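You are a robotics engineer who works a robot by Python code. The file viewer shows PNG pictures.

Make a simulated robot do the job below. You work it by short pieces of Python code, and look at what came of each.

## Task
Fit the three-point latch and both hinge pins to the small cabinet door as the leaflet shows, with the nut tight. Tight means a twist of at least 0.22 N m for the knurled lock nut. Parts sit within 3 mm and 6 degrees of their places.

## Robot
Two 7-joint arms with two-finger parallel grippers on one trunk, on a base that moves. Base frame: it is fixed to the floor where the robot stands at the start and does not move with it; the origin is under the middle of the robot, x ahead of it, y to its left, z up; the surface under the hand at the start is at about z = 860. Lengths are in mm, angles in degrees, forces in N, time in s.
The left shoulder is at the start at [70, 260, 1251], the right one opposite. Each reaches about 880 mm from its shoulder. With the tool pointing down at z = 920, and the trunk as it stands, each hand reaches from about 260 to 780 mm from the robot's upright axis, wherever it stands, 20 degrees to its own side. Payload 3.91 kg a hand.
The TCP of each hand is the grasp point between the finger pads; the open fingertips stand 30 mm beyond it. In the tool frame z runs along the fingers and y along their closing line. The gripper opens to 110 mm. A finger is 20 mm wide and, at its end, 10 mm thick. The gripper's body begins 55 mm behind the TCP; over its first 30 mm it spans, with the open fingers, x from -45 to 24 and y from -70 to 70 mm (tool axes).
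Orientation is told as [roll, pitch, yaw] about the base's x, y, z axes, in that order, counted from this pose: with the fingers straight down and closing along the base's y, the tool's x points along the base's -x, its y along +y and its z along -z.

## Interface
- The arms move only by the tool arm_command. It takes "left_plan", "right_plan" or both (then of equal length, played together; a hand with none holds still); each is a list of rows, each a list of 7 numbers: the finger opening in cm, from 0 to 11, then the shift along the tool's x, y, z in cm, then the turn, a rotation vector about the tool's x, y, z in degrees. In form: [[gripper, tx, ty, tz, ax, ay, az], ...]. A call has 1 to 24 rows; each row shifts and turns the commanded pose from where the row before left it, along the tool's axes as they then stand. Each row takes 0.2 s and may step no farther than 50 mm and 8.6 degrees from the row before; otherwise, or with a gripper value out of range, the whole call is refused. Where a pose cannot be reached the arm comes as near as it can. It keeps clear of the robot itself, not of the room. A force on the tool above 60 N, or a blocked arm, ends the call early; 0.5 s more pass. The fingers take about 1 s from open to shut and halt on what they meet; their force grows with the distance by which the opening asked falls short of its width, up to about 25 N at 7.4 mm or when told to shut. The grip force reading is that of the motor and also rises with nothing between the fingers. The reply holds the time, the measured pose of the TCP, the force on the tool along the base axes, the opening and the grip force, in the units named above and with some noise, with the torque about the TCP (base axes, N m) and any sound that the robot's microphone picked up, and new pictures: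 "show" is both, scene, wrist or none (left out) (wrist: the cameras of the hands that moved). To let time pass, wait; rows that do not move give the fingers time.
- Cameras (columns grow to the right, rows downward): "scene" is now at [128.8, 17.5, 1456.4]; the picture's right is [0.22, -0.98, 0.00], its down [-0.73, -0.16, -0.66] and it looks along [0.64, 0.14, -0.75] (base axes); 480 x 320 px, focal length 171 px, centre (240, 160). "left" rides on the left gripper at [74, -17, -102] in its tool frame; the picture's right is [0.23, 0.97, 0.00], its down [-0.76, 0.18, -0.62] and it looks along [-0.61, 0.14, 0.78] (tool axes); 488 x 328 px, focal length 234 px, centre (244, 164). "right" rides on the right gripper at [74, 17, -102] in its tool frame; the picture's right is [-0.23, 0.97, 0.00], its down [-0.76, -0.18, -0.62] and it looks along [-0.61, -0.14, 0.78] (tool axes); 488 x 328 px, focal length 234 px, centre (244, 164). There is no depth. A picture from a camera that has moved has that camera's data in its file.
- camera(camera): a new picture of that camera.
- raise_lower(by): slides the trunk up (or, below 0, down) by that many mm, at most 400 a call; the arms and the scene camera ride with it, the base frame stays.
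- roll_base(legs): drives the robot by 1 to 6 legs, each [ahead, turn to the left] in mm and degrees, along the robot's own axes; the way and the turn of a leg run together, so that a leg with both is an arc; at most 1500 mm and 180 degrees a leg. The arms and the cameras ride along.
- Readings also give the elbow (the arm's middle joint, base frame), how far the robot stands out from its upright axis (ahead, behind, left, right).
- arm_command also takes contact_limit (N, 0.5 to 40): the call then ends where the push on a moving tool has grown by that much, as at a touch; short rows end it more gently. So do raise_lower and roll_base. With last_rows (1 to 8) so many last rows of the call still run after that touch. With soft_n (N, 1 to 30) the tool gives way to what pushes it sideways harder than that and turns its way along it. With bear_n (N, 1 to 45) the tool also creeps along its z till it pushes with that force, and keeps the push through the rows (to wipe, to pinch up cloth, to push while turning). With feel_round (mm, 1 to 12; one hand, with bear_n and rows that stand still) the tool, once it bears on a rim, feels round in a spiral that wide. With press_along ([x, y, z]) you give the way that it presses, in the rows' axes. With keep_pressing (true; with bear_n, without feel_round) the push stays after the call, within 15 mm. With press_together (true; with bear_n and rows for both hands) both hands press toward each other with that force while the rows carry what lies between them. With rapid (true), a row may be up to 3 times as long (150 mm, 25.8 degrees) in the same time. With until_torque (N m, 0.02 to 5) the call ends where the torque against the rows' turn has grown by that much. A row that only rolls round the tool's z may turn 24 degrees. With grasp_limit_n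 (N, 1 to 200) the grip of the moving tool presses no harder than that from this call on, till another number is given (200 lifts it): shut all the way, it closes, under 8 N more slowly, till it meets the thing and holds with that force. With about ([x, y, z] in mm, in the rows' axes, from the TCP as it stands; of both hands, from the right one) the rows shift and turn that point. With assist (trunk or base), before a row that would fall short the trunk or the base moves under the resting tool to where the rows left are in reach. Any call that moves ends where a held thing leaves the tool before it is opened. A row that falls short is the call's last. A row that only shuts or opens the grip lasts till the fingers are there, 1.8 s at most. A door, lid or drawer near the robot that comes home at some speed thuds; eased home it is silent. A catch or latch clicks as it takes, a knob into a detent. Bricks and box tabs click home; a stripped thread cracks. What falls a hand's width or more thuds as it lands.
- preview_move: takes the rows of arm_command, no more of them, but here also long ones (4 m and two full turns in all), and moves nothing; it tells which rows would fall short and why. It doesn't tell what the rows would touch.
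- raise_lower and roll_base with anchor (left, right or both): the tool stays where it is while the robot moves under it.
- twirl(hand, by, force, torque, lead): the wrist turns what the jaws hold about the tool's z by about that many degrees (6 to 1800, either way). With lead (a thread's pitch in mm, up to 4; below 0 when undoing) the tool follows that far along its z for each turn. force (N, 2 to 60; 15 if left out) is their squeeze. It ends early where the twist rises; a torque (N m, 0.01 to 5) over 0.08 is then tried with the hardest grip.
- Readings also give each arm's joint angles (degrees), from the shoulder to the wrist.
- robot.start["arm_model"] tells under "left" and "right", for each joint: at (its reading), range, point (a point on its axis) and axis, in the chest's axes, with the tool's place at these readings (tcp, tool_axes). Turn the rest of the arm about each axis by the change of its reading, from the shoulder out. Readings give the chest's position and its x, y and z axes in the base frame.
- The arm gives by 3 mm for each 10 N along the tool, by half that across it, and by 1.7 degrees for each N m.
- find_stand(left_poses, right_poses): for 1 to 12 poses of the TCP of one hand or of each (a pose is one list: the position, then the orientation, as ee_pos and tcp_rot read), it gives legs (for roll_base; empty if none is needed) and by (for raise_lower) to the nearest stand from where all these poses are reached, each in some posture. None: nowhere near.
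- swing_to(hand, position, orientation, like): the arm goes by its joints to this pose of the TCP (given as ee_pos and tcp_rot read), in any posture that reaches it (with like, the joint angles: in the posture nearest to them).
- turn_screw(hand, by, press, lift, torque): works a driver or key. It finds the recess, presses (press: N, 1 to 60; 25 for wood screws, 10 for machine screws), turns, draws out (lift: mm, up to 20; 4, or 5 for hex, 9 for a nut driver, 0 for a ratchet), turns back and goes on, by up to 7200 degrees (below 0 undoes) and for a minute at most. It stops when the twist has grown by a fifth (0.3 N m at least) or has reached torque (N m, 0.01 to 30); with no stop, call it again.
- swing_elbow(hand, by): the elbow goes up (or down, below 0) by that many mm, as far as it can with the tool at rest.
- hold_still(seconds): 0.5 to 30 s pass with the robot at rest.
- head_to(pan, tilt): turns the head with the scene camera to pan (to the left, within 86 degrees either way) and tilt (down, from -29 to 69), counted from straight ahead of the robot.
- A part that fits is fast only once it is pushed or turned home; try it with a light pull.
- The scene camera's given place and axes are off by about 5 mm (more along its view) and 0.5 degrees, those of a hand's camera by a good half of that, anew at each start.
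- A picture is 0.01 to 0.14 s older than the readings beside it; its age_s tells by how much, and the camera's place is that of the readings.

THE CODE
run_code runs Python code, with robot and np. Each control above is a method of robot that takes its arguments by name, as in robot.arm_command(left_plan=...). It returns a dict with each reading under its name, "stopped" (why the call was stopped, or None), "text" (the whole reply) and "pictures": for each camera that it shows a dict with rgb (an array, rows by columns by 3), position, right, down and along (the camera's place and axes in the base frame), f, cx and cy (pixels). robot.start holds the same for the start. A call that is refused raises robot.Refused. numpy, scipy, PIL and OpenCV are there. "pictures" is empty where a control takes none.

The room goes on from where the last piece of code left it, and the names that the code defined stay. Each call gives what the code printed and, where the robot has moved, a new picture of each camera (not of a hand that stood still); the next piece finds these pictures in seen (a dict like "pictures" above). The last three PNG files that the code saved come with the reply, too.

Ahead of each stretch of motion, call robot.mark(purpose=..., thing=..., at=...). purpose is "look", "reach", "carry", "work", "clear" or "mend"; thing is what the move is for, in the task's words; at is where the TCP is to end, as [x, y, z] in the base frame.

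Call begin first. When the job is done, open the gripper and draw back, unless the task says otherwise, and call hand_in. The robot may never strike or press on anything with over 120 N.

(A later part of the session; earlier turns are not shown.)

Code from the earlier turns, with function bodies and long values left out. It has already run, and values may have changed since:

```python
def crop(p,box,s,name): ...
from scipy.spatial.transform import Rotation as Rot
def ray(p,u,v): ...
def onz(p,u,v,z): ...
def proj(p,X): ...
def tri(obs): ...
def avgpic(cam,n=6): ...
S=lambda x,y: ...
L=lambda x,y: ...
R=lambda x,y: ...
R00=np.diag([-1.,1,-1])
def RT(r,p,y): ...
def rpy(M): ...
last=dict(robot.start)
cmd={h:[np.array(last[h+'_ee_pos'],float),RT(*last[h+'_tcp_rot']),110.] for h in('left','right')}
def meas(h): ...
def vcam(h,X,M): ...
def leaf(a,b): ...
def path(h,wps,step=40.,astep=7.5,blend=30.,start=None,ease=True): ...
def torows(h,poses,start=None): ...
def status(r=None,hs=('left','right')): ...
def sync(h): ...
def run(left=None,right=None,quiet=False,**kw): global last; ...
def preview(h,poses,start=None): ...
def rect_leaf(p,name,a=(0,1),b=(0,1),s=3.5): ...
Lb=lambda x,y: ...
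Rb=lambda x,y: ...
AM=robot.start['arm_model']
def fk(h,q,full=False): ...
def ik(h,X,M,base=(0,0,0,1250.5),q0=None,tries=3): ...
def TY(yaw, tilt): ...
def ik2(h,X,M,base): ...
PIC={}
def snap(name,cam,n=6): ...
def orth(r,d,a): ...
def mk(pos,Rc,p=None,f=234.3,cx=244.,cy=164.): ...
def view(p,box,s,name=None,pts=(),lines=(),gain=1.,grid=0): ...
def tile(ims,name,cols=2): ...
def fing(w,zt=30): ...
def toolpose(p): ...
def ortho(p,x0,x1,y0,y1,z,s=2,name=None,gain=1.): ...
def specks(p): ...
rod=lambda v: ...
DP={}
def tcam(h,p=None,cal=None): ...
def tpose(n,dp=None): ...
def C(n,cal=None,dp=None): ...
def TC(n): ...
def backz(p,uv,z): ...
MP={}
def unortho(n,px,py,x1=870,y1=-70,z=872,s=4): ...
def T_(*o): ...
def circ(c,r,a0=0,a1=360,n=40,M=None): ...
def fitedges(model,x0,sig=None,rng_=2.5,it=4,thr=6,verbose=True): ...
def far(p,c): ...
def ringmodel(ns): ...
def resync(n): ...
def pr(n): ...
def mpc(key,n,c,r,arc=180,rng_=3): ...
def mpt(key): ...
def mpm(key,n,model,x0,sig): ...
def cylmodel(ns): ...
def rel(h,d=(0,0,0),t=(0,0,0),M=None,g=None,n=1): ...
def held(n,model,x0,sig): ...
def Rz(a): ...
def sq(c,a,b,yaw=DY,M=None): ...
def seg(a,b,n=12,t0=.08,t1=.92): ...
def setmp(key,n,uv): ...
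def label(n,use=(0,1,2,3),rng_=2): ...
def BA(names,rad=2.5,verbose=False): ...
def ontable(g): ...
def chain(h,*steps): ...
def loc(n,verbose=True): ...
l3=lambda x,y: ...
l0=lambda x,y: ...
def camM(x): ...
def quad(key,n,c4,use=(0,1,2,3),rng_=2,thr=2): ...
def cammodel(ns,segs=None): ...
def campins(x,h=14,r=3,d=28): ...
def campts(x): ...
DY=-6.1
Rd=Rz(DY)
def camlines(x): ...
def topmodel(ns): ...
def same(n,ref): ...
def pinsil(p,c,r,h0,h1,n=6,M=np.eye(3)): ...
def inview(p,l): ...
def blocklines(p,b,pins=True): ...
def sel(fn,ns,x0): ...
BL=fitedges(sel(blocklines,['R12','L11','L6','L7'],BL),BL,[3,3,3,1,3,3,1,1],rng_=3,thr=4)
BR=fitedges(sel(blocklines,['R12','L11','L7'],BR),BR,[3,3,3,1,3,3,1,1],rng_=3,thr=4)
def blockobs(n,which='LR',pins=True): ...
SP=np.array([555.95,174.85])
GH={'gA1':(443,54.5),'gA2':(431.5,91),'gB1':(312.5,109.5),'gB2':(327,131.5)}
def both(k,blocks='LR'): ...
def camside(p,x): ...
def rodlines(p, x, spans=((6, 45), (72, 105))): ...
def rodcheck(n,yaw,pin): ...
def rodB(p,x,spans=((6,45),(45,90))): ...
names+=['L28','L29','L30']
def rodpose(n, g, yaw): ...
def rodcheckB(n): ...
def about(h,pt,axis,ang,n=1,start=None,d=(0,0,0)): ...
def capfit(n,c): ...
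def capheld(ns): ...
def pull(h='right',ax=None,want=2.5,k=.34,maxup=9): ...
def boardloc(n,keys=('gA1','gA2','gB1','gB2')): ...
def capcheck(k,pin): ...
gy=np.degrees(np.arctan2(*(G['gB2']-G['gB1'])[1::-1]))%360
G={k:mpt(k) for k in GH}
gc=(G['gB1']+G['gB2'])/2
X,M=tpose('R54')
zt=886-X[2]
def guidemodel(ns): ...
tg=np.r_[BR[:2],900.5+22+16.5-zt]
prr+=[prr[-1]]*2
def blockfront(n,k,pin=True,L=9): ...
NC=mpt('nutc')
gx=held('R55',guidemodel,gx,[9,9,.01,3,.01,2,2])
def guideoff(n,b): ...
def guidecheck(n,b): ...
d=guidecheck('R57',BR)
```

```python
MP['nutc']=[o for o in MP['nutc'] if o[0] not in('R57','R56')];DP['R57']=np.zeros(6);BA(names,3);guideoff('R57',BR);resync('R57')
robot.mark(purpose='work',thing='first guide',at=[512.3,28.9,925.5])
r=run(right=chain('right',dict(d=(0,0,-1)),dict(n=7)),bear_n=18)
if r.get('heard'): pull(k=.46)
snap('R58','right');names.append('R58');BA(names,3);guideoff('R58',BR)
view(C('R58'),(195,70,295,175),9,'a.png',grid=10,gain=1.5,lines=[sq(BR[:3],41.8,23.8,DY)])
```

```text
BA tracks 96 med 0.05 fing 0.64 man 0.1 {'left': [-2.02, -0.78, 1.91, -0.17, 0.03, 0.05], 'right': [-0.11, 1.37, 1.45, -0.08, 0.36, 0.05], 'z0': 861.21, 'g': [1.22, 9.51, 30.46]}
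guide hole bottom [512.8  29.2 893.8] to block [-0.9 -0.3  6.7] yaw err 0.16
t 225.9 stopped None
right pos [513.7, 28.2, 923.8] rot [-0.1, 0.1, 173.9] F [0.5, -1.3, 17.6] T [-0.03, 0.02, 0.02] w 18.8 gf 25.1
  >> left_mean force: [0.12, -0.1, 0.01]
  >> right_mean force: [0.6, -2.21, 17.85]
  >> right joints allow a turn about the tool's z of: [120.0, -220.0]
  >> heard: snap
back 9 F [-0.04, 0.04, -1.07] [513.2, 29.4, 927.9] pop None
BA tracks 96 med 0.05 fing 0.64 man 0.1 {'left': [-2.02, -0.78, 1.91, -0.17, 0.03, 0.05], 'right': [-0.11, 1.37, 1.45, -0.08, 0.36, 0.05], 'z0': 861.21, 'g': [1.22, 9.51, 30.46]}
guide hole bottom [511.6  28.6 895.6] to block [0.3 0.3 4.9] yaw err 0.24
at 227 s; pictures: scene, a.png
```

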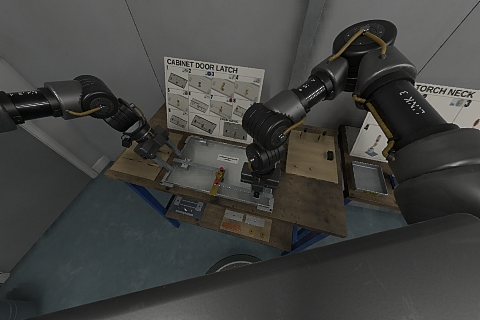

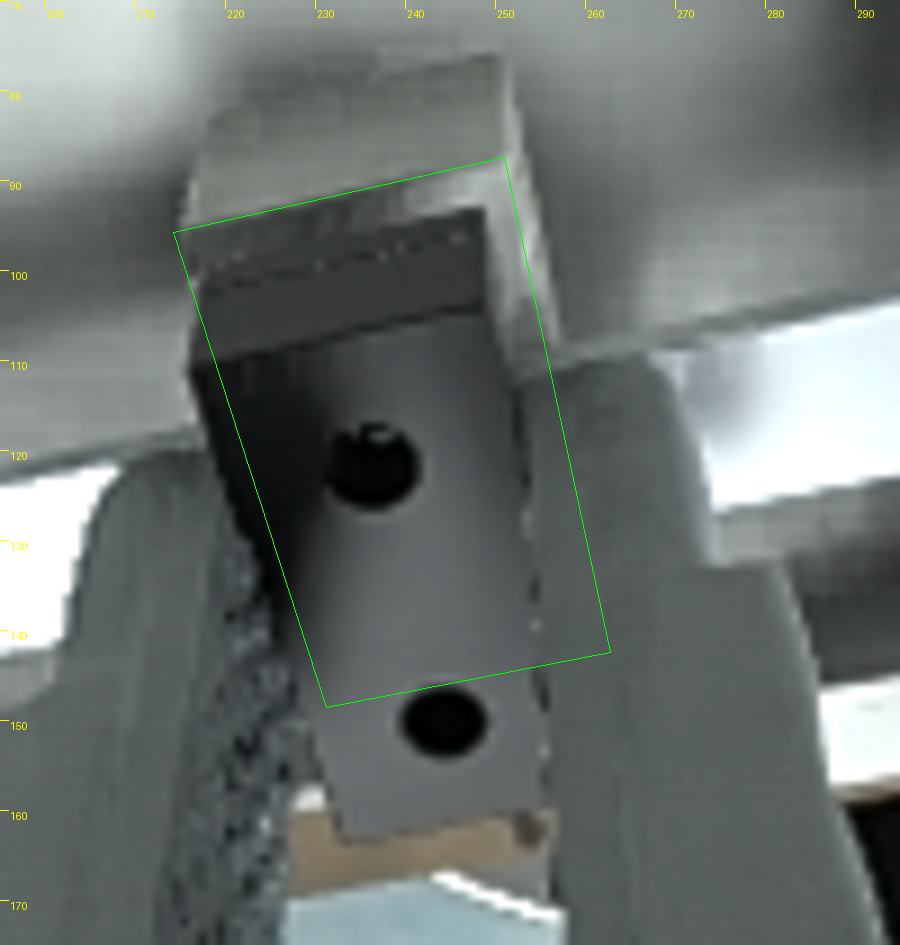

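```python
resync('R58')
robot.mark(purpose='mend',thing='first guide',at=[512.3,28.9,925.5])
run(right=chain('right',dict(d=(0,0.1,8),n=2),dict(n=1)),quiet=True)
snap('R59','right');names.append('R59');BA(names,3);d=guideoff('R59',BR);resync('R59')
r=run(right=chain('right',dict(d=(d[0]*.7,d[1]*.7,-1)),dict(d=(0,0,d[2]-5.5),n=5)),contact_limit=3.5)
snap('R60','right');names.append('R60');BA(names,3);d=guideoff('R60',BR);resync('R60')
view(C('R60'),(195,70,295,175),9,'a.png',grid=10,gain=1.5,lines=[sq(BR[:3],41.8,23.8,DY)])
```

```text
BA tracks 96 med 0.05 fing 0.64 man 0.1 {'left': [-2.02, -0.78, 1.92, -0.17, 0.03, 0.05], 'right': [-0.11, 1.37, 1.45, -0.08, 0.36, 0.05], 'z0': 861.2, 'g': [1.22, 9.51, 30.47]}
guide hole bottom [512.5  28.1 903. ] to block [-0.5  0.7 -2.5] yaw err 0.12
t 229.4 stopped None
right pos [513.1, 29.5, 925.5] rot [0.0, 0.0, 173.9] F [0.5, -0.5, 0.0] T [-0.04, 0.0, 0.0] w 18.8 gf 24.8
  >> right joints allow a turn about the tool's z of: [120.0, -220.0]
BA tracks 96 med 0.05 fing 0.64 man 0.1 {'left': [-2.02, -0.78, 1.92, -0.17, 0.03, 0.05], 'right': [-0.11, 1.37, 1.45, -0.08, 0.36, 0.05], 'z0': 861.2, 'g': [1.22, 9.51, 30.47]}
guide hole bottom [511.2  28.6 893.3] to block [0.8 0.2 7.2] yaw err 0.13
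at 229 s; pictures: scene, a.png
```

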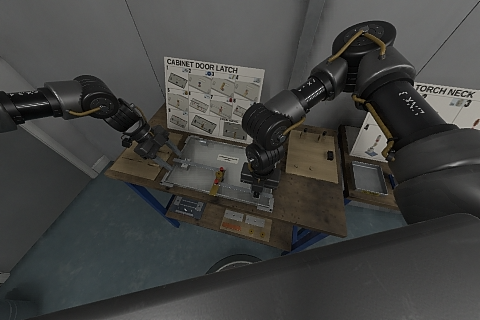

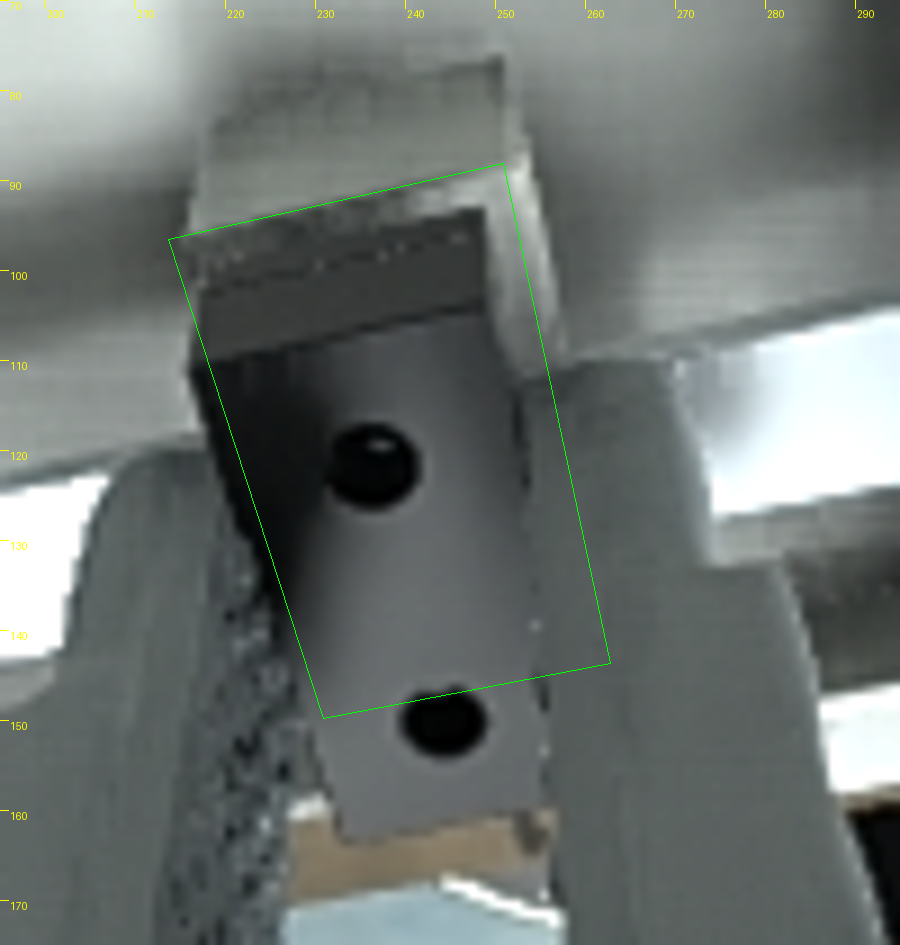

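```python
def pull(h='right',ax=None,want=2.2,k=.2,maxup=10):
    ax=np.array([0,0,1.]) if ax is None else np.array(ax,float);tot=0
    F0=F=np.dot(last[h+'_mean force'],ax)
    for i in range(4):
        s=min(max((F+want)*k,.35),maxup-tot);tot+=s
        r=run(**{h:chain(h,dict(d=ax*s,n=2 if s>2 else 1),dict(n=3))},quiet=True)
        F=np.dot(r[h+'_mean force'],ax);print('back',round(tot,1),'F',np.round(r[h+'_mean force'],2).tolist(),r[h+'_ee_pos'],r.get('heard'),r['stopped'])
        if F<-want*.6 or tot>=maxup or r.get('heard'):break
        k=float(np.clip(.8*tot/max(F0-F,1),.12,.36))
    return F
r=run(right=chain('right',dict(d=(0,0,-1)),dict(n=7)),bear_n=18)
if r.get('heard'): pull()
snap('R61','right');names.append('R61');BA(names,3);guideoff('R61',BR)
view(C('R61'),(195,70,295,175),9,'a.png',grid=10,gain=1.5,lines=[sq(BR[:3],41.8,23.8,DY)])
```

```text
t 231.1 stopped None
right pos [513.0, 29.4, 922.7] rot [0.0, 0.2, 173.9] F [0.8, -4.2, 16.4] T [-0.09, -0.07, 0.02] w 18.8 gf 25.1
  >> left_mean force: [-0.11, -0.03, -0.08]
  >> right_mean force: [1.41, -3.71, 18.37]
  >> right joints allow a turn about the tool's z of: [120.0, -220.0]
  >> heard: snap
back 4.1 F [-0.28, -0.66, 3.49] [513.0, 29.4, 922.7] None None
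back 5.4 F [-0.15, -2.65, 0.89] [513.0, 29.4, 922.7] None None
back 6.1 F [-0.2, -2.92, -2.24] [513.0, 29.4, 922.7] None None
BA tracks 96 med 0.05 fing 0.64 man 0.1 {'left': [-2.02, -0.78, 1.92, -0.17, 0.03, 0.05], 'right': [-0.11, 1.37, 1.45, -0.08, 0.36, 0.05], 'z0': 861.2, 'g': [1.22, 9.51, 30.47]}
guide hole bottom [511.6  28.5 891.6] to block [0.3 0.4 8.9] yaw err 0.28
at 234 s; pictures: scene, a.png
```

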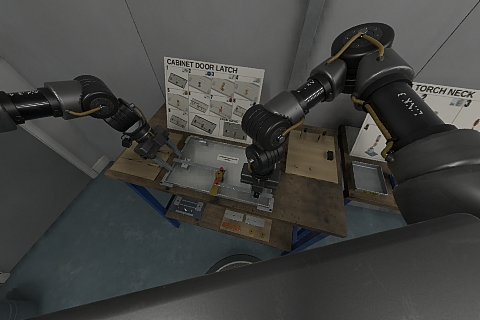

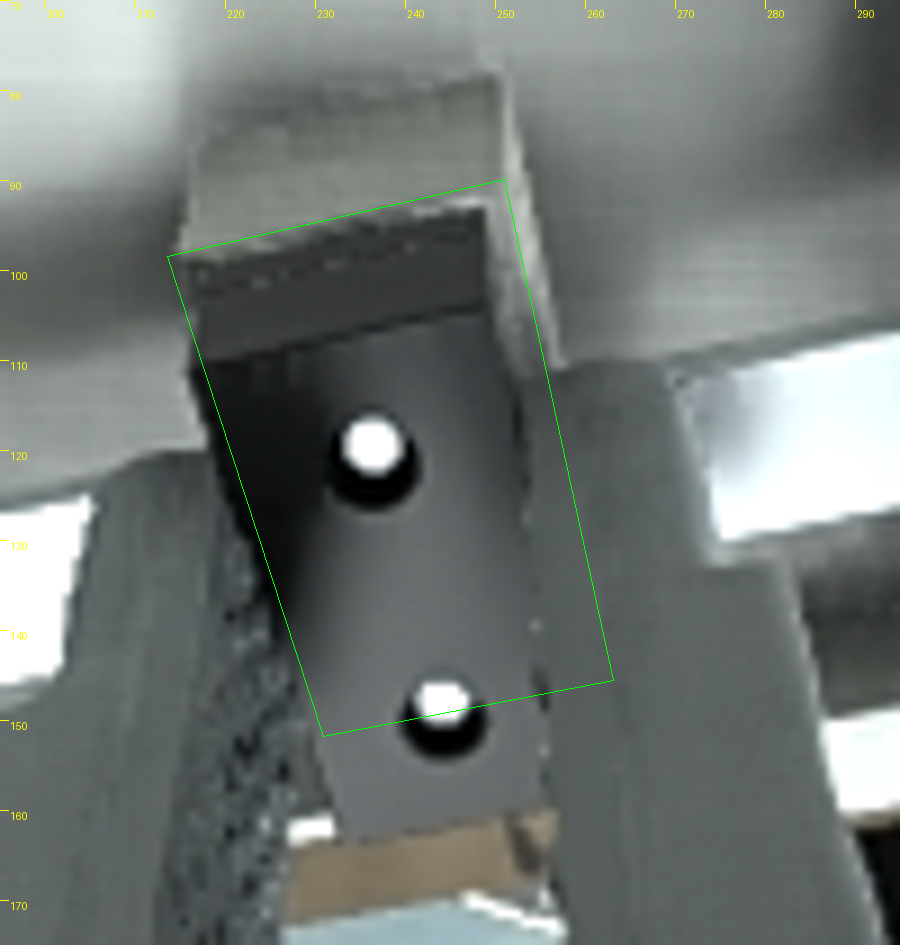

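```python
def hm(p,c,r): return [(p,circ(c,r,0,345,24,M=Rd@np.array([[1,0,0],[0,0,1],[0,1,0]]).T))]
def sleeve(obs):
    c=T_(*obs)[0];return fitedges(lambda x:[l for n,u,v in obs for l in hm(C(n),x[:3],x[3])],[*c,3.3],rng_=1.5)
r6=proj(C('R6'),[800-170/3,420-394/3,864])
SLi=sleeve([('L26',74.7,135.9),('R6',*r6),('L30',53,158.5),('R2',418,31.5)])
SLo=T_(('L11',417.5,132),('L40',417.5,132));print(SLo)
SRi=sleeve([('L34',426,191.7),('L38',435.5,204),('L36',430.5,201.7)])
SRo=sleeve([('R17',95.5,217),('R0',408.5,63.5),('R9',134,209)])
for s in(SLi,SRi,SRo):print((Rd.T@(s[:3]-[*SP,0])).round(2))
tile([view(C('L26'),(45,110,115,180),10,gain=1.6,grid=10),view(C('L34'),(380,155,450,225),10,gain=1.6,grid=10),view(C('R17'),(50,170,120,240),10,gain=1.2,grid=10),view(C('L40'),(370,95,440,165),10,gain=1.6,grid=10)],'a.png')
tile([view(C('R46'),(40,60,150,160),8,gain=1.6,grid=10),view(C('R47'),(20,70,130,190),8,gain=1.6,grid=10)],'b.png')
resync('R61')
preview('right',[(np.array([600,321,975.]),TY(174,0),0),(np.array([600,321,921.]),TY(174,0),0)])
```

```text
fit [717.99, 267.89, 887.09, 3.22] n 96 / 96 med px 0.11
(array([784.5, 229.7, 839. ]), [0.5, 0.5])
fit [694.87, 48.65, 886.63, 3.16] n 72 / 72 med px 0.11
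fit [691.05, 19.32, 886.93, 3.11] n 72 / 72 med px 0.11
[151.2 109.7 887.1]
[ 151.5 -110.7  886.6]
[ 150.9 -140.3  886.9]
right hand would fall short: row 1, 2 (row 1: joint 2 at its end (1 is at the shoulder); short by 9.0 mm and 0.0 degrees; no clear posture reaches the last pose from here; it does with the base 100.0 mm ahead and 0.0 to the left; it does with the tool turned by [15.0, -2.0, 0.0] degrees about the base axes; with assist the robot looks for a place from which the rows are in reach)
at 234 s; pictures: scene, a.png, b.png
```

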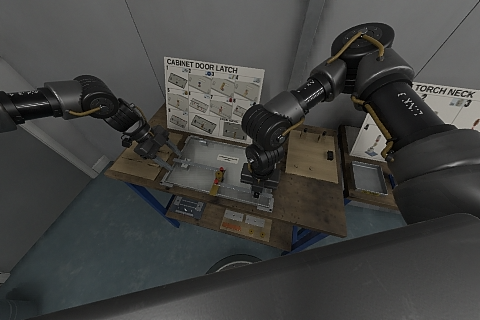

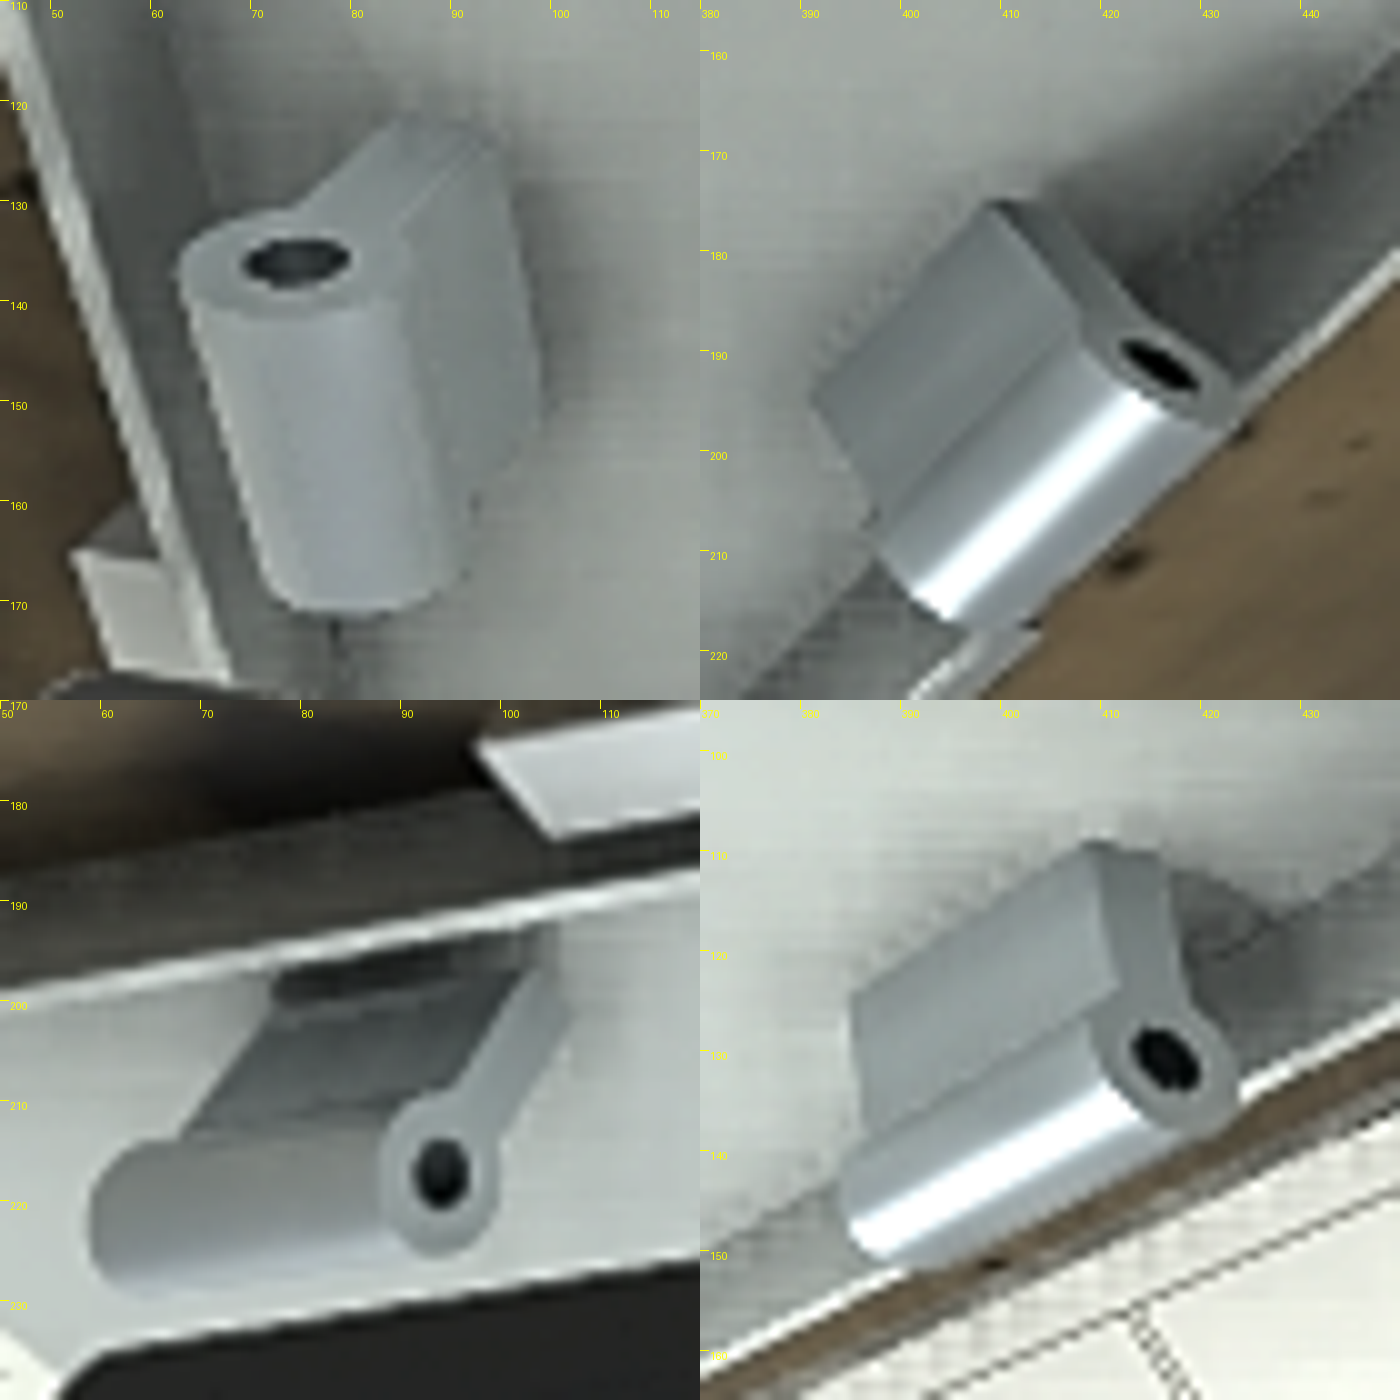

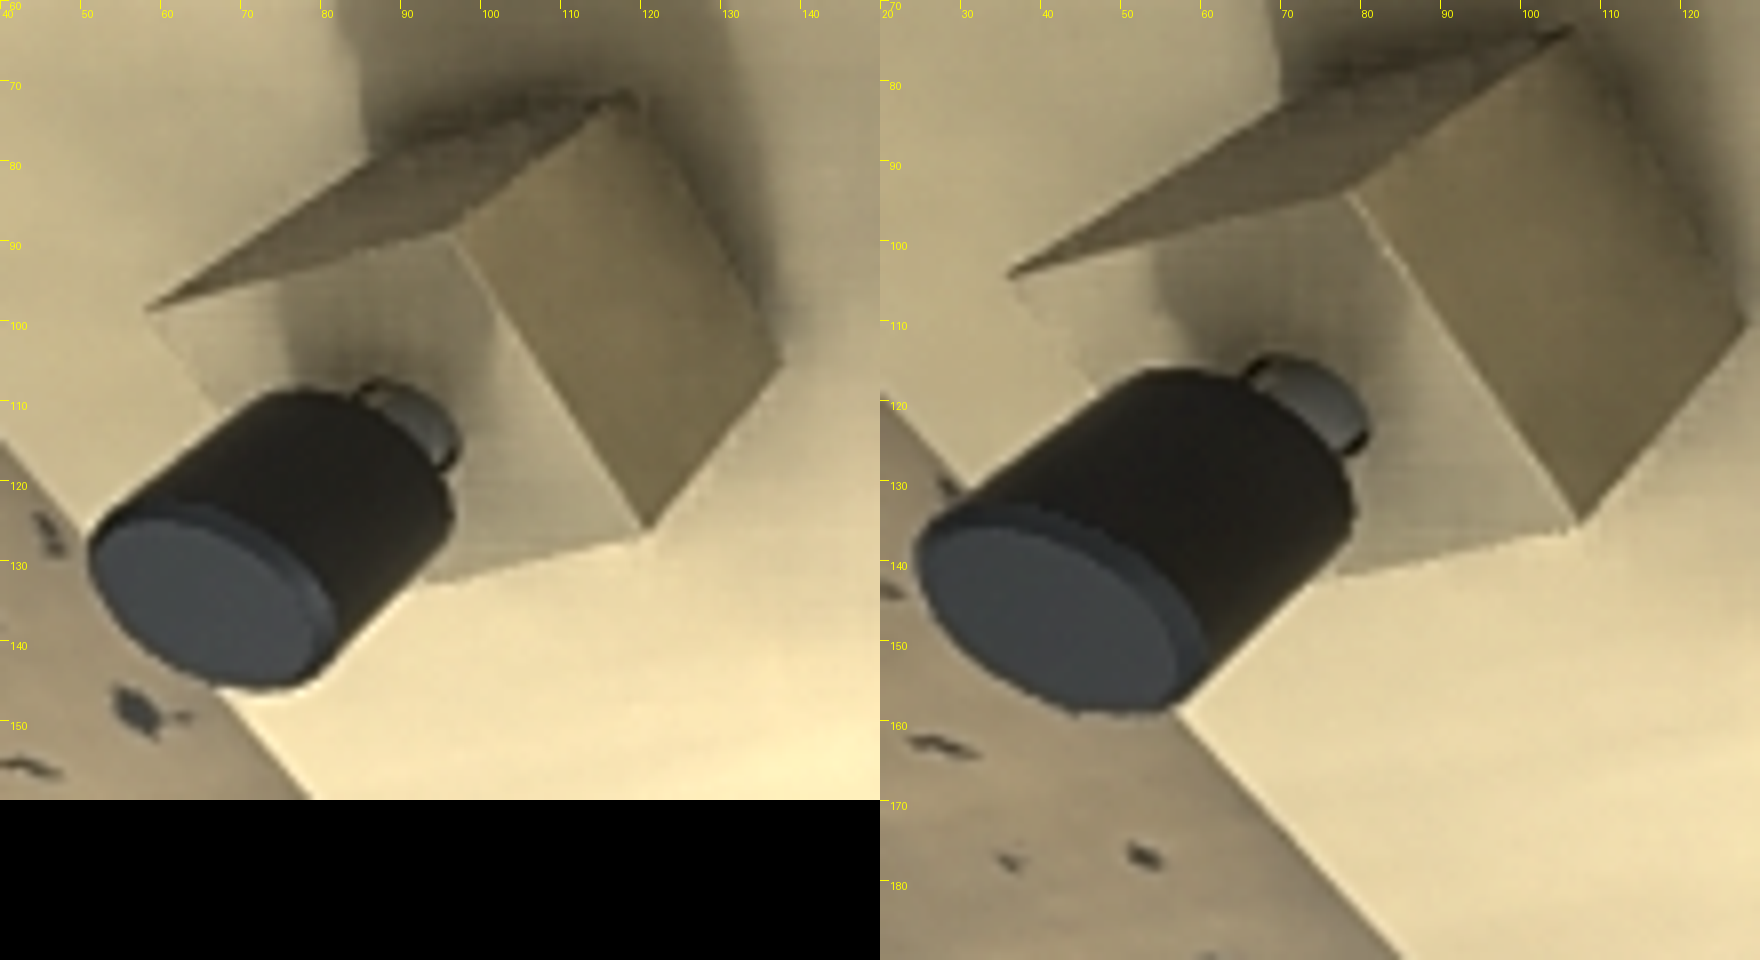

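```python
def headlines(p,x):
    c=x[:3];a=far(p,c)
    return [(p,circ(c-[0,0,.5],x[3]-.3,a-70,a+70,16)),(p,circ(c-[0,0,x[4]],x[3],a+100,a+140,6)),(p,circ(c-[0,0,x[4]],x[3],a+220,a+260,6))]+pinsil(p,c,x[3],-2,-x[4]+1,8)
c=T_(('R46',66,135),('R9',230,38),('R10',227,71))[0];print(c)
HB=fitedges(lambda x:[l for n in('R46','R47','R9','R10','R2') for l in headlines(C(n),x)],[*c,6.5,18],rng_=3)
c=T_(('R46',222,98),('R2',93.5,63.5),('R0',274,161))[0];print(c)
HA=fitedges(lambda x:[l for n in('R46','R47','R0','R2') for l in headlines(C(n),x)],[c[0],c[1],HB[2],HB[3],HB[4]],[5,5,.3,.1,.1],rng_=3)
print('holder top',T_(('R46',40+650/8,60+535/8),('R10',261,74)))
print('rim',Rd.T@(onz(C('L26'),54,140,879)-[*SP,0]),Rd.T@(onz(C('R17'),80,194,879)-[*SP,0]),Rd.T@(onz(C('L26'),54,140,882)-[*SP,0]),Rd.T@(onz(C('R17'),80,194,882)-[*SP,0]))
def margin(q):
    rg=np.array(AM['right']['range']);return np.minimum(q-rg[:,0],rg[:,1]-q).min()
def poses(tilt):
    o=[('gL',[600,321,922],TY(174,0)),('gLh',[600,321,975],TY(174,0))]
    for nm,hh in(('pA',HA),('pB',HB)):
        M=TY(184,90-tilt);o.append((nm,hh[:3]-[0,0,8]-M[:,2]*24,M))
    for nm,s,yaw in(('iL',1,DY+90),('iR',-1,DY+270)):
        M=TY(yaw,-tilt)
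        for yy in(40,100):o.append((nm,np.r_[SP,887]+Rd@[151.2,s*yy,0]-M[:,2]*24,M))
    return o
for hd in(20,25,30):
  for tilt in(20,30,40):
    print(hd,tilt,[(n,int(ik2('right',X,M,(123,21,hd,1250))[0])) for n,X,M in poses(tilt)])
```

```text
[ 830.  -155.5  923.5]
fit [829.68, -155.38, 923.83, 7.01, 15.63] n 217 / 220 med px 0.2
[ 821.4 -234.6  921.1]
fit [822.02, -235.15, 924.08, 6.97, 15.61] n 168 / 176 med px 0.19
holder top (array([ 816.8, -166.1,  899.5]), [0.2, 0.2])
rim [174.2 124.1 879. ] [ 174.6 -137.9  879. ] [171.9 121.5 882. ] [ 177.  -141.5  882. ]
20 20 [('gL', 12), ('gLh', 9), ('pA', 0), ('pB', 0), ('iL', 0), ('iL', 0), ('iR', 0), ('iR', 2)]
20 30 [('gL', 12), ('gLh', 9), ('pA', 0), ('pB', 0), ('iL', 0), ('iL', 0), ('iR', 19), ('iR', 0)]
20 40 [('gL', 12), ('gLh', 9), ('pA', 0), ('pB', 0), ('iL', 0), ('iL', 0), ('iR', 13), ('iR', 27)]
25 20 [('gL', 0), ('gLh', 0), ('pA', 0), ('pB', 0), ('iL', 0), ('iL', 0), ('iR', 5), ('iR', 0)]
25 30 [('gL', 0), ('gLh', 0), ('pA', 0), ('pB', 0), ('iL', 0), ('iL', 0), ('iR', 3), ('iR', 0)]
25 40 [('gL', 0), ('gLh', 0), ('pA', 0), ('pB', 0), ('iL', 0), ('iL', 0), ('iR', 32), ('iR', 13)]
30 20 [('gL', 0), ('gLh', 0), ('pA', 0), ('pB', 0), ('iL', 0), ('iL', 0), ('iR', 0), ('iR', 0)]
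30 30 [('gL', 4), ('gLh', 0), ('pA', 0), ('pB', 0), ('iL', 0), ('iL', 0), ('iR', 0), ('iR', 0)]
30 40 [('gL', 2), ('gLh', 0), ('pA', 0), ('pB', 0), ('iL', 0), ('iL', 0), ('iR', 27), ('iR', 0)]
at 234 s; pictures: none, as the robot has not moved
```

```python
robot.mark(purpose='clear',thing='first guide',at=[512,29,970])
run(right=rel('right',g=30),quiet=True)
G={k:T_(*MP[k])[0] for k in GH}
gc=(G['gA1']+G['gA2'])/2;gy=np.degrees(np.arctan2(*(G['gA2']-G['gA1'])[1::-1]))%360;print(gc,gy)
tg=np.r_[gc[:2],886-9+30.5]
robot.mark(purpose='reach',thing='second guide',at=tg.tolist())
prr=path('right',[(cmd['right'][0]+[0,0,42],None),(tg+[0,0,55],TY(gy,0),30),(tg+[0,0,17],None)],step=38,blend=22);prr+=[prr[-1]]*2
run(right=prr)
snap('R62','right')
for k in('gA1','gA2'): mpc(k,'R62',G[k],3,rng_=4)
names.append('R62');BA(names,2.5);pr('R62');X,M=tpose('R62');print(M.T@(gc-X))
```

```text
[ 731.9 -260.5  886.2] 172.39415498657942
t 238.1 stopped None
right pos [731.3, -260.3, 922.0] rot [-0.2, 0.1, 172.6] F [0.3, -1.2, -0.3] T [-0.01, 0.0, 0.01] w 29.9 gf 0.1
  >> left_mean force: [-0.08, 0.25, 0.33]
  >> right_mean force: [-0.04, 0.53, -0.11]
  >> right joints allow a turn about the tool's z of: [200.0, -150.0]
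fit [742.11, -261.36, 3.0] n 29 / 30 med px 0.12
fit [721.4, -258.63, 3.0] n 30 / 30 med px 0.09
BA tracks 97 med 0.05 fing 0.65 man 0.1 {'left': [-2.01, -0.78, 1.9, -0.17, 0.03, 0.05], 'right': [-0.1, 1.38, 1.48, -0.08, 0.36, 0.05], 'z0': 861.22, 'g': [1.22, 9.51, 30.47]}
R62 tool [730.62, -260.23, 924.57] [-0.23, 0.16, 172.64]
[ 1.2  0.3 38.4]
at 238 s; pictures: scene, right
```

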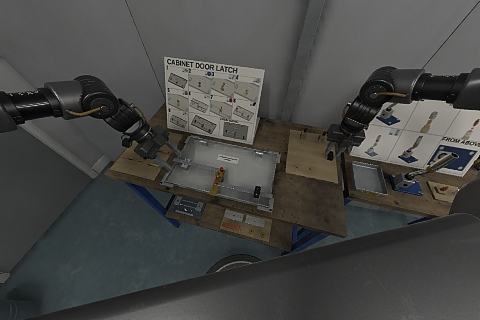

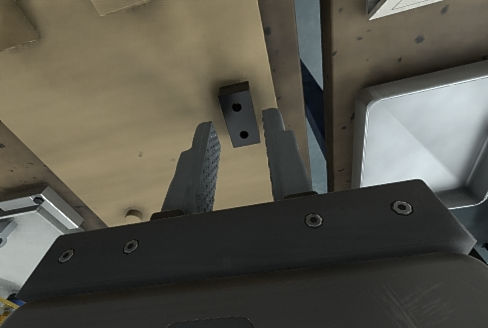

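```python
resync('R62')
run(right=rel('right',d=(tg-cmd['right'][0])*[.8,.8,1],M=TY(gy,0),n=2)+[(tg,TY(gy,0),30)],quiet=True)
run(right=rel('right',g=0))
boardloc('R63',());X,M=tpose('R63');zt=886.1-X[2]
gx=held('R63',guidemodel,[0,0,zt,0,0,39.4,16.7],[9,9,.01,3,.01,1,1]);resync('R63')
robot.mark(purpose='carry',thing='second guide',at=[600,321,962])
run(right=path('right',[(cmd['right'][0]+[0,0,30],None),(cmd['right'][0]+[-50,40,72],None)],step=30),quiet=True)
r=robot.roll_base(legs=[[0,9]]);last.update(r);status(r);print(r['robot x, y, heading'],r['chest position'])
snap('R64','right');snap('L64','left');names.append('R64');BA(names,3.5);pr('R64');print(DP['R64']);resync('R64');resync('L64')
tg=np.r_[BL[:2],900.5+22+16.5-zt]
prr=path('right',[(tg+[0,0,16],TY(DY+180,0)),(tg,None)],step=38,blend=25);prr+=[prr[-1]]*2
pl=path('left',[([625,505,965],TY(-96,-30))],step=30)
preview('right',prr+[(tg-[0,0,42],prr[-1][1],0)]);preview('left',pl)
```

```text
t 240.0 stopped None
right pos [734.3, -258.8, 907.0] rot [0.3, 0.2, 172.5] F [0.1, 0.3, 0.1] T [0.01, 0.03, -0.03] w 18.8 gf 25.1
  >> left_mean force: [0.34, -0.3, -0.3]
  >> right_mean force: [0.28, -0.01, -0.04]
  >> right joints allow a turn about the tool's z of: [200.0, -150.0]
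BA tracks 97 med 0.05 fing 0.65 man 0.1 {'left': [-2.01, -0.78, 1.9, -0.17, 0.03, 0.05], 'right': [-0.1, 1.38, 1.48, -0.08, 0.36, 0.05], 'z0': 861.22, 'g': [1.22, 9.51, 30.47]}
R63 tool [733.82, -259.3, 908.8] [0.25, 0.1, 172.49]
fit [1.99, -0.59, -22.7, 1.9, 0.0, 41.18, 19.23] n 40 / 74 med px 0.19
t 243.0 stopped None
left pos [515.0, 420.2, 957.4] rot [0.0, -30.1, -87.0] F [-0.8, 0.0, 0.1] T [-0.02, 0.01, 0.03] w 60.1 gf 0.0
right pos [714.9, -123.8, 976.4] rot [0.4, 0.1, -178.3] F [0.9, 1.4, 0.1] T [0.01, -0.01, 0.01] w 18.8 gf 24.9
[124.2, 21.1, 29.3] [124.8, 23.9, 1248.9]
BA tracks 98 med 0.05 fing 0.65 man 0.1 {'left': [-2.01, -0.77, 1.92, -0.18, 0.03, 0.05], 'right': [-0.11, 1.38, 1.48, -0.08, 0.36, 0.05], 'z0': 861.25, 'g': [1.21, 9.51, 30.47]}
R64 tool [714.93, -125.55, 978.64] [0.32, 0.19, -178.34]
[ 0.5  0.3  0.4  0.  -0.  -0. ]
every row is in reach
left hand would fall short: row 7 (row 7: joint 3 at its end (1 is at the shoulder); short by 5.0 mm and 0.0 degrees; another posture of the arm reaches the last pose; with assist the robot looks for a place from which the rows are in reach)
at 243 s; pictures: scene, right, left
```

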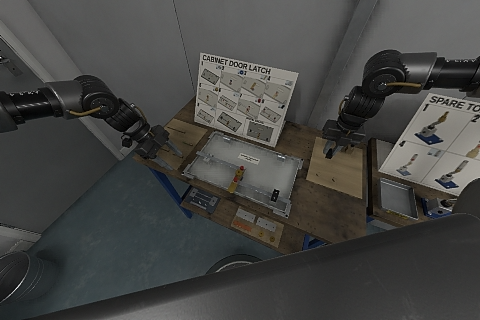

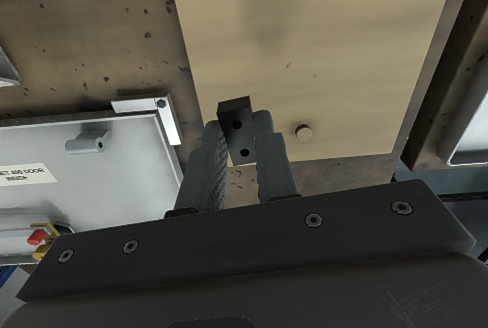

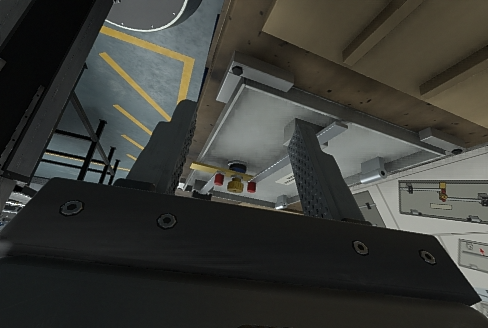

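```python
gx=held('R64',guidemodel,[2.5,0,zt,0,0,39.4,16.7],[9,9,.01,3,.01,1,1])
pl=path('left',[([585,485,965],TY(-85,-27))],step=30);preview('left',pl)
tg=np.r_[BL[:2],900.5+22+16.5-zt]-Rz(DY+180)@[gx[0],gx[1],0]
prr=path('right',[(tg+[0,0,16],TY(DY+180,0)),(tg,None)],step=38,blend=25);prr+=[prr[-1]]*2
run(right=prr,left=pl)
snap('R65','right');snap('L65','left');blockfront('R65','L');mpc('nutc','R65',NC,3.1,rng_=4);names+=['R65','L65'];BA(names,3);pr('R65');BL[:3]=mpt('blkL')
d=guideoff('R65',BL)
view(C('R65'),(170,40,330,190),6,'a.png',grid=10,gain=1.3,lines=[l for p,l in blocklines(C('R65'),np.r_[BL[:3],DY,41.8,23.8,10.55,2.45])])
u,v=proj(C('L65'),BL[:3]);view(C('L65'),(u-40,v-25,u+40,v+50),12,'b.png',grid=10,gain=1.6)
```

```text
fit [2.61, -0.2, -22.7, -0.26, -0.0, 39.9, 16.2] n 67 / 74 med px 0.17
every row is in reach
t 246.4 stopped None
left pos [586.4, 482.7, 967.5] rot [0.4, -27.1, -85.2] F [0.3, 1.0, -0.1] T [0.01, 0.0, 0.02] w 60.1 gf 0.1
right pos [603.4, 322.1, 960.9] rot [-0.1, -0.2, 173.9] F [0.3, 0.0, -0.2] T [0.0, -0.02, 0.03] w 18.8 gf 25.5
  >> left_mean force: [0.13, -0.27, 0.04]
  >> right_mean force: [0.01, 0.02, 0.1]
  >> left joints allow a turn about the tool's z of: [220.0, -160.0]
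  >> right joints allow a turn about the tool's z of: [160.0, -220.0]
fit [600.86, 320.56] n 49 / 52 med px 0.23
fit [557.28, 175.26, 3.07] n 30 / 30 med px 0.11
BA tracks 99 med 0.05 fing 0.65 man 0.1 {'left': [-2.01, -0.74, 2.17, -0.19, 0.03, 0.05], 'right': [-0.14, 1.34, 1.71, -0.08, 0.37, 0.05], 'z0': 861.02, 'g': [1.19, 9.5, 30.61]}
R65 tool [602.97, 320.86, 962.56] [-0.13, -0.12, 173.93]
blkL [599.82, 320.79, 886.48] [0.1, 0.1, 0.1, 0.1, 0.1, 0.1, 0.1, 0.1, 0.1, 0.0, 0.0, 0.1, 0.1, 0.0, 0.1, 0.0, 0.0, 0.0, 0.0, 0.1]
guide hole bottom [600.3 321.4 927.9] to block [ -0.5  -0.6 -28.4] yaw err 0.23
at 246 s; pictures: scene, right, left, a.png, b.png
```

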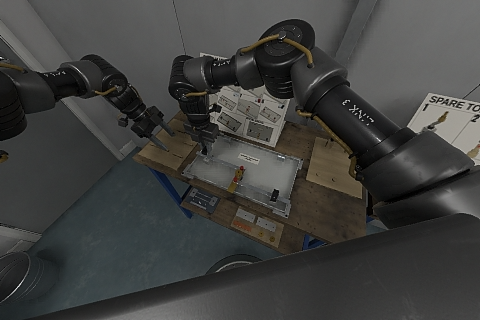

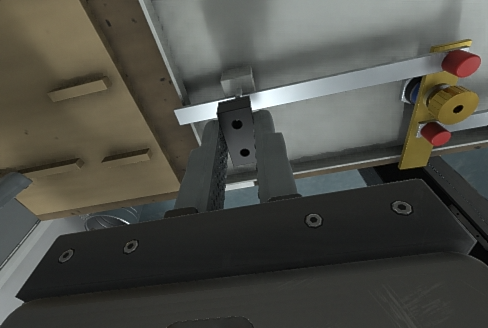

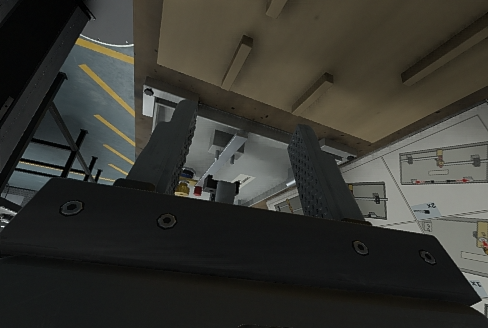

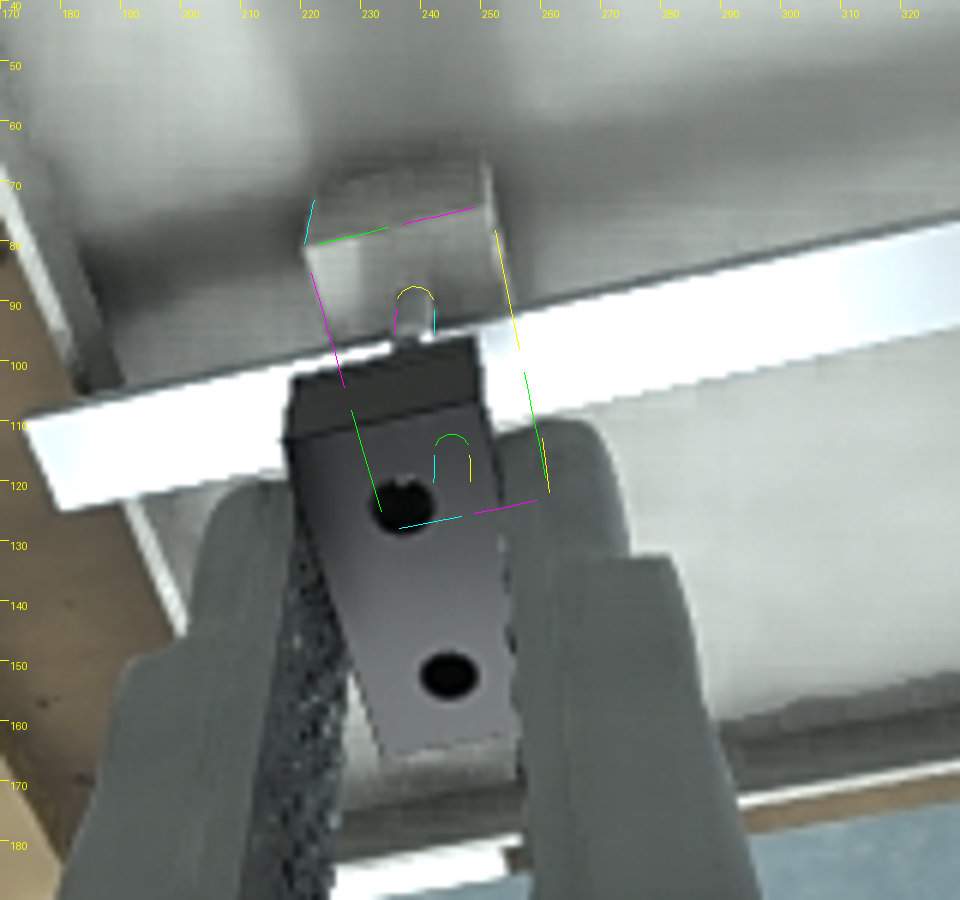

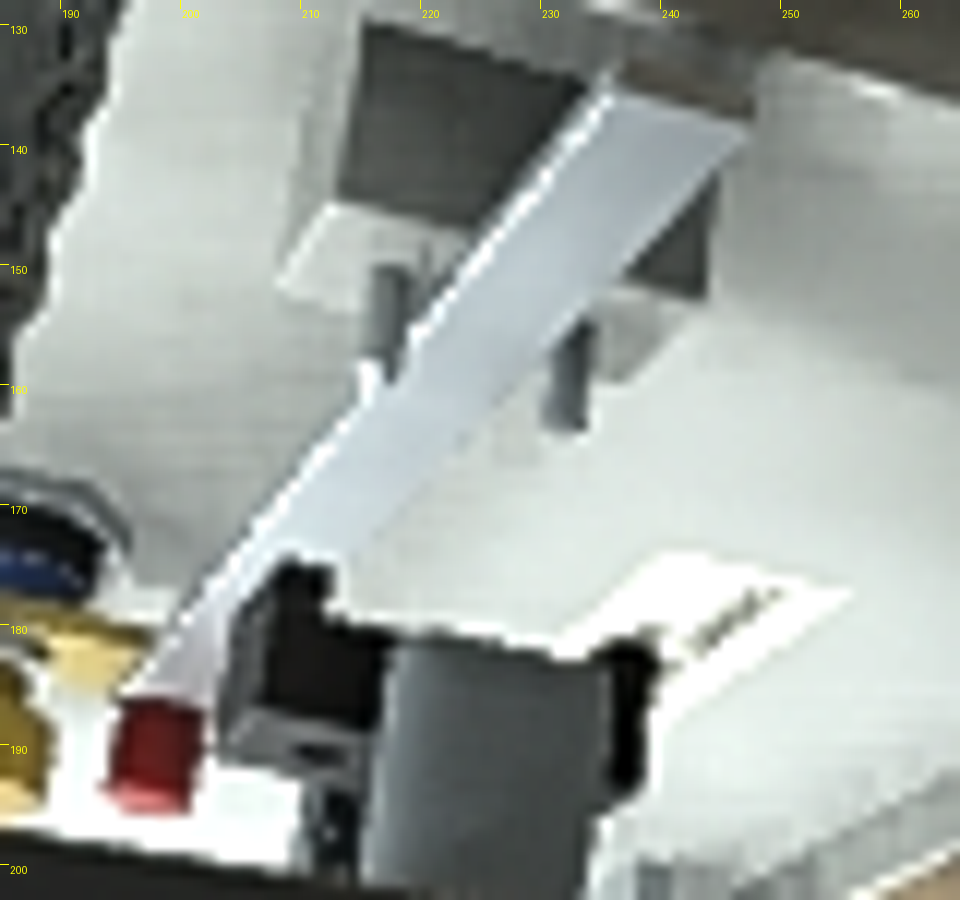

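```python
resync('R65')
run(right=chain('right',dict(d=np.r_[d[:2]*.8,-10],M=TY(DY+180-gx[3],0)),dict(d=(0,0,d[2]+10+4),n=2),dict(n=2)),quiet=True)
def guidecheck(n,b,front=True):
    snap(n,'right')
    if inview(C(n),circ(NC,6)): mpc('nutc',n,NC,3.1,rng_=4)
    if front: blockfront(n,'L',False,5)
    names.append(n);BA(names,3);pr(n);d=guideoff(n,b)
    view(C(n),(195,70,295,175),9,'a.png',grid=10,gain=1.5,lines=[sq(b[:3],41.8,23.8,DY)]);return d
d=guidecheck('R66',BL)
```

```text
fit [600.65, 319.21] n 26 / 32 med px 0.15
BA tracks 101 med 0.05 fing 0.65 man 0.1 {'left': [-2.07, -0.73, 2.26, -0.18, 0.03, 0.06], 'right': [-0.16, 1.33, 1.84, -0.09, 0.37, 0.05], 'z0': 860.95, 'g': [1.16, 9.5, 30.65]}
R66 tool [603.44, 321.23, 937.59] [-0.09, -0.08, 173.85]
guide hole bottom [600.8 321.8 902.9] to block [-1.  -1.  -3.4] yaw err 0.31
at 247 s; pictures: scene, right, a.png
```

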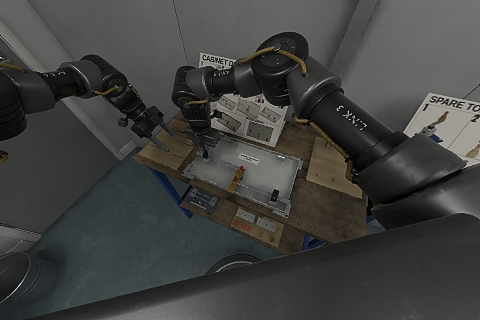

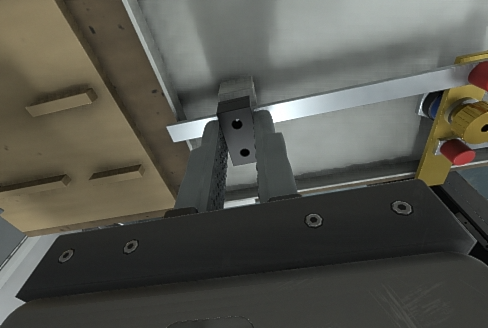

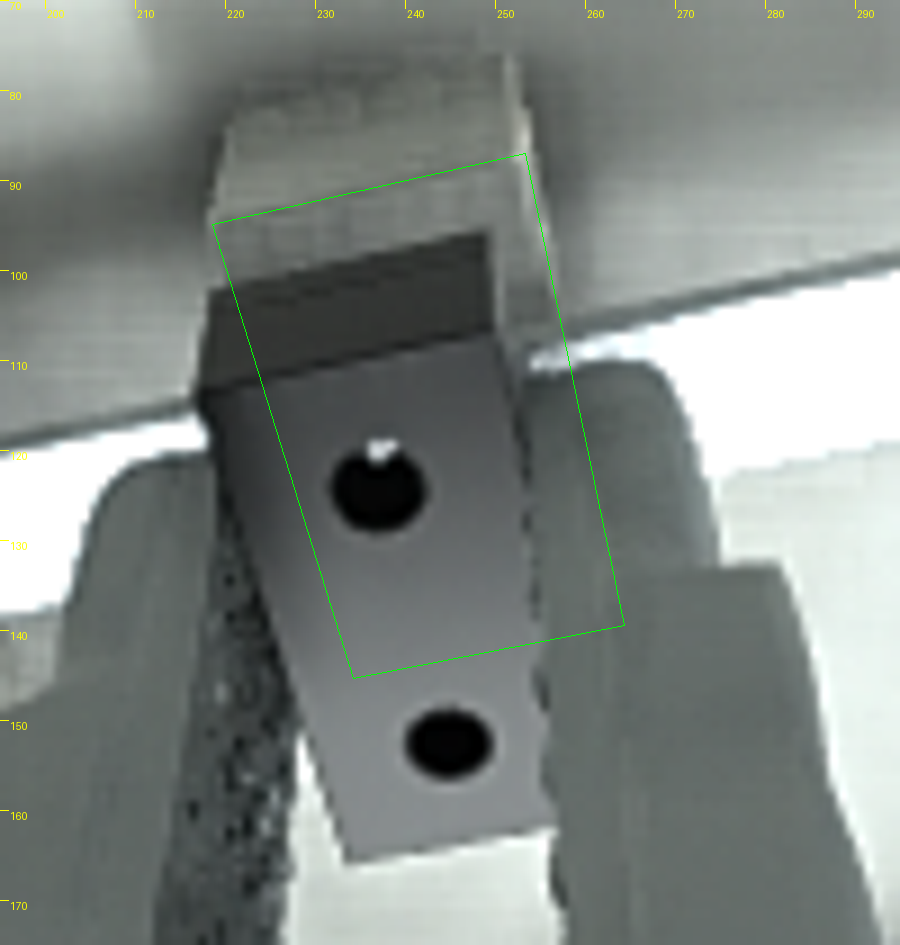

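```python
resync('R66')
run(right=chain('right',dict(d=(-.8,-.8,-.5)),dict(),dict(d=(0,0,-9),n=6)),contact_limit=3.5)
d=guidecheck('R67',BL,False)
```

```text
t 249.3 stopped stopped in row 7 (right hand): the force on the tool changed by as much as was asked; the commanded pose now lies on the row's line, as far along as the tool got
right pos [603.3, 318.9, 931.4] rot [-0.1, -0.3, 173.9] F [-0.2, 0.0, 0.0] T [-0.03, -0.01, -0.01] w 18.8 gf 25.1
  >> right joints allow a turn about the tool's z of: [160.0, -210.0]
  >> stopped in row 7 (right hand): the force on the tool changed by as much as was asked; the commanded pose now lies on the row's line, as far along as the tool got
BA tracks 104 med 0.05 fing 0.65 man 0.1 {'left': [-2.08, -0.76, 2.26, -0.18, 0.03, 0.06], 'right': [-0.17, 1.32, 1.85, -0.09, 0.37, 0.05], 'z0': 860.94, 'g': [1.16, 9.5, 30.65]}
R67 tool [602.26, 318.62, 933.21] [-0.1, -0.14, 173.98]
guide hole bottom [599.6 319.2 898.5] to block [0.2 1.6 1. ] yaw err 0.18
at 249 s; pictures: scene, right, a.png
```

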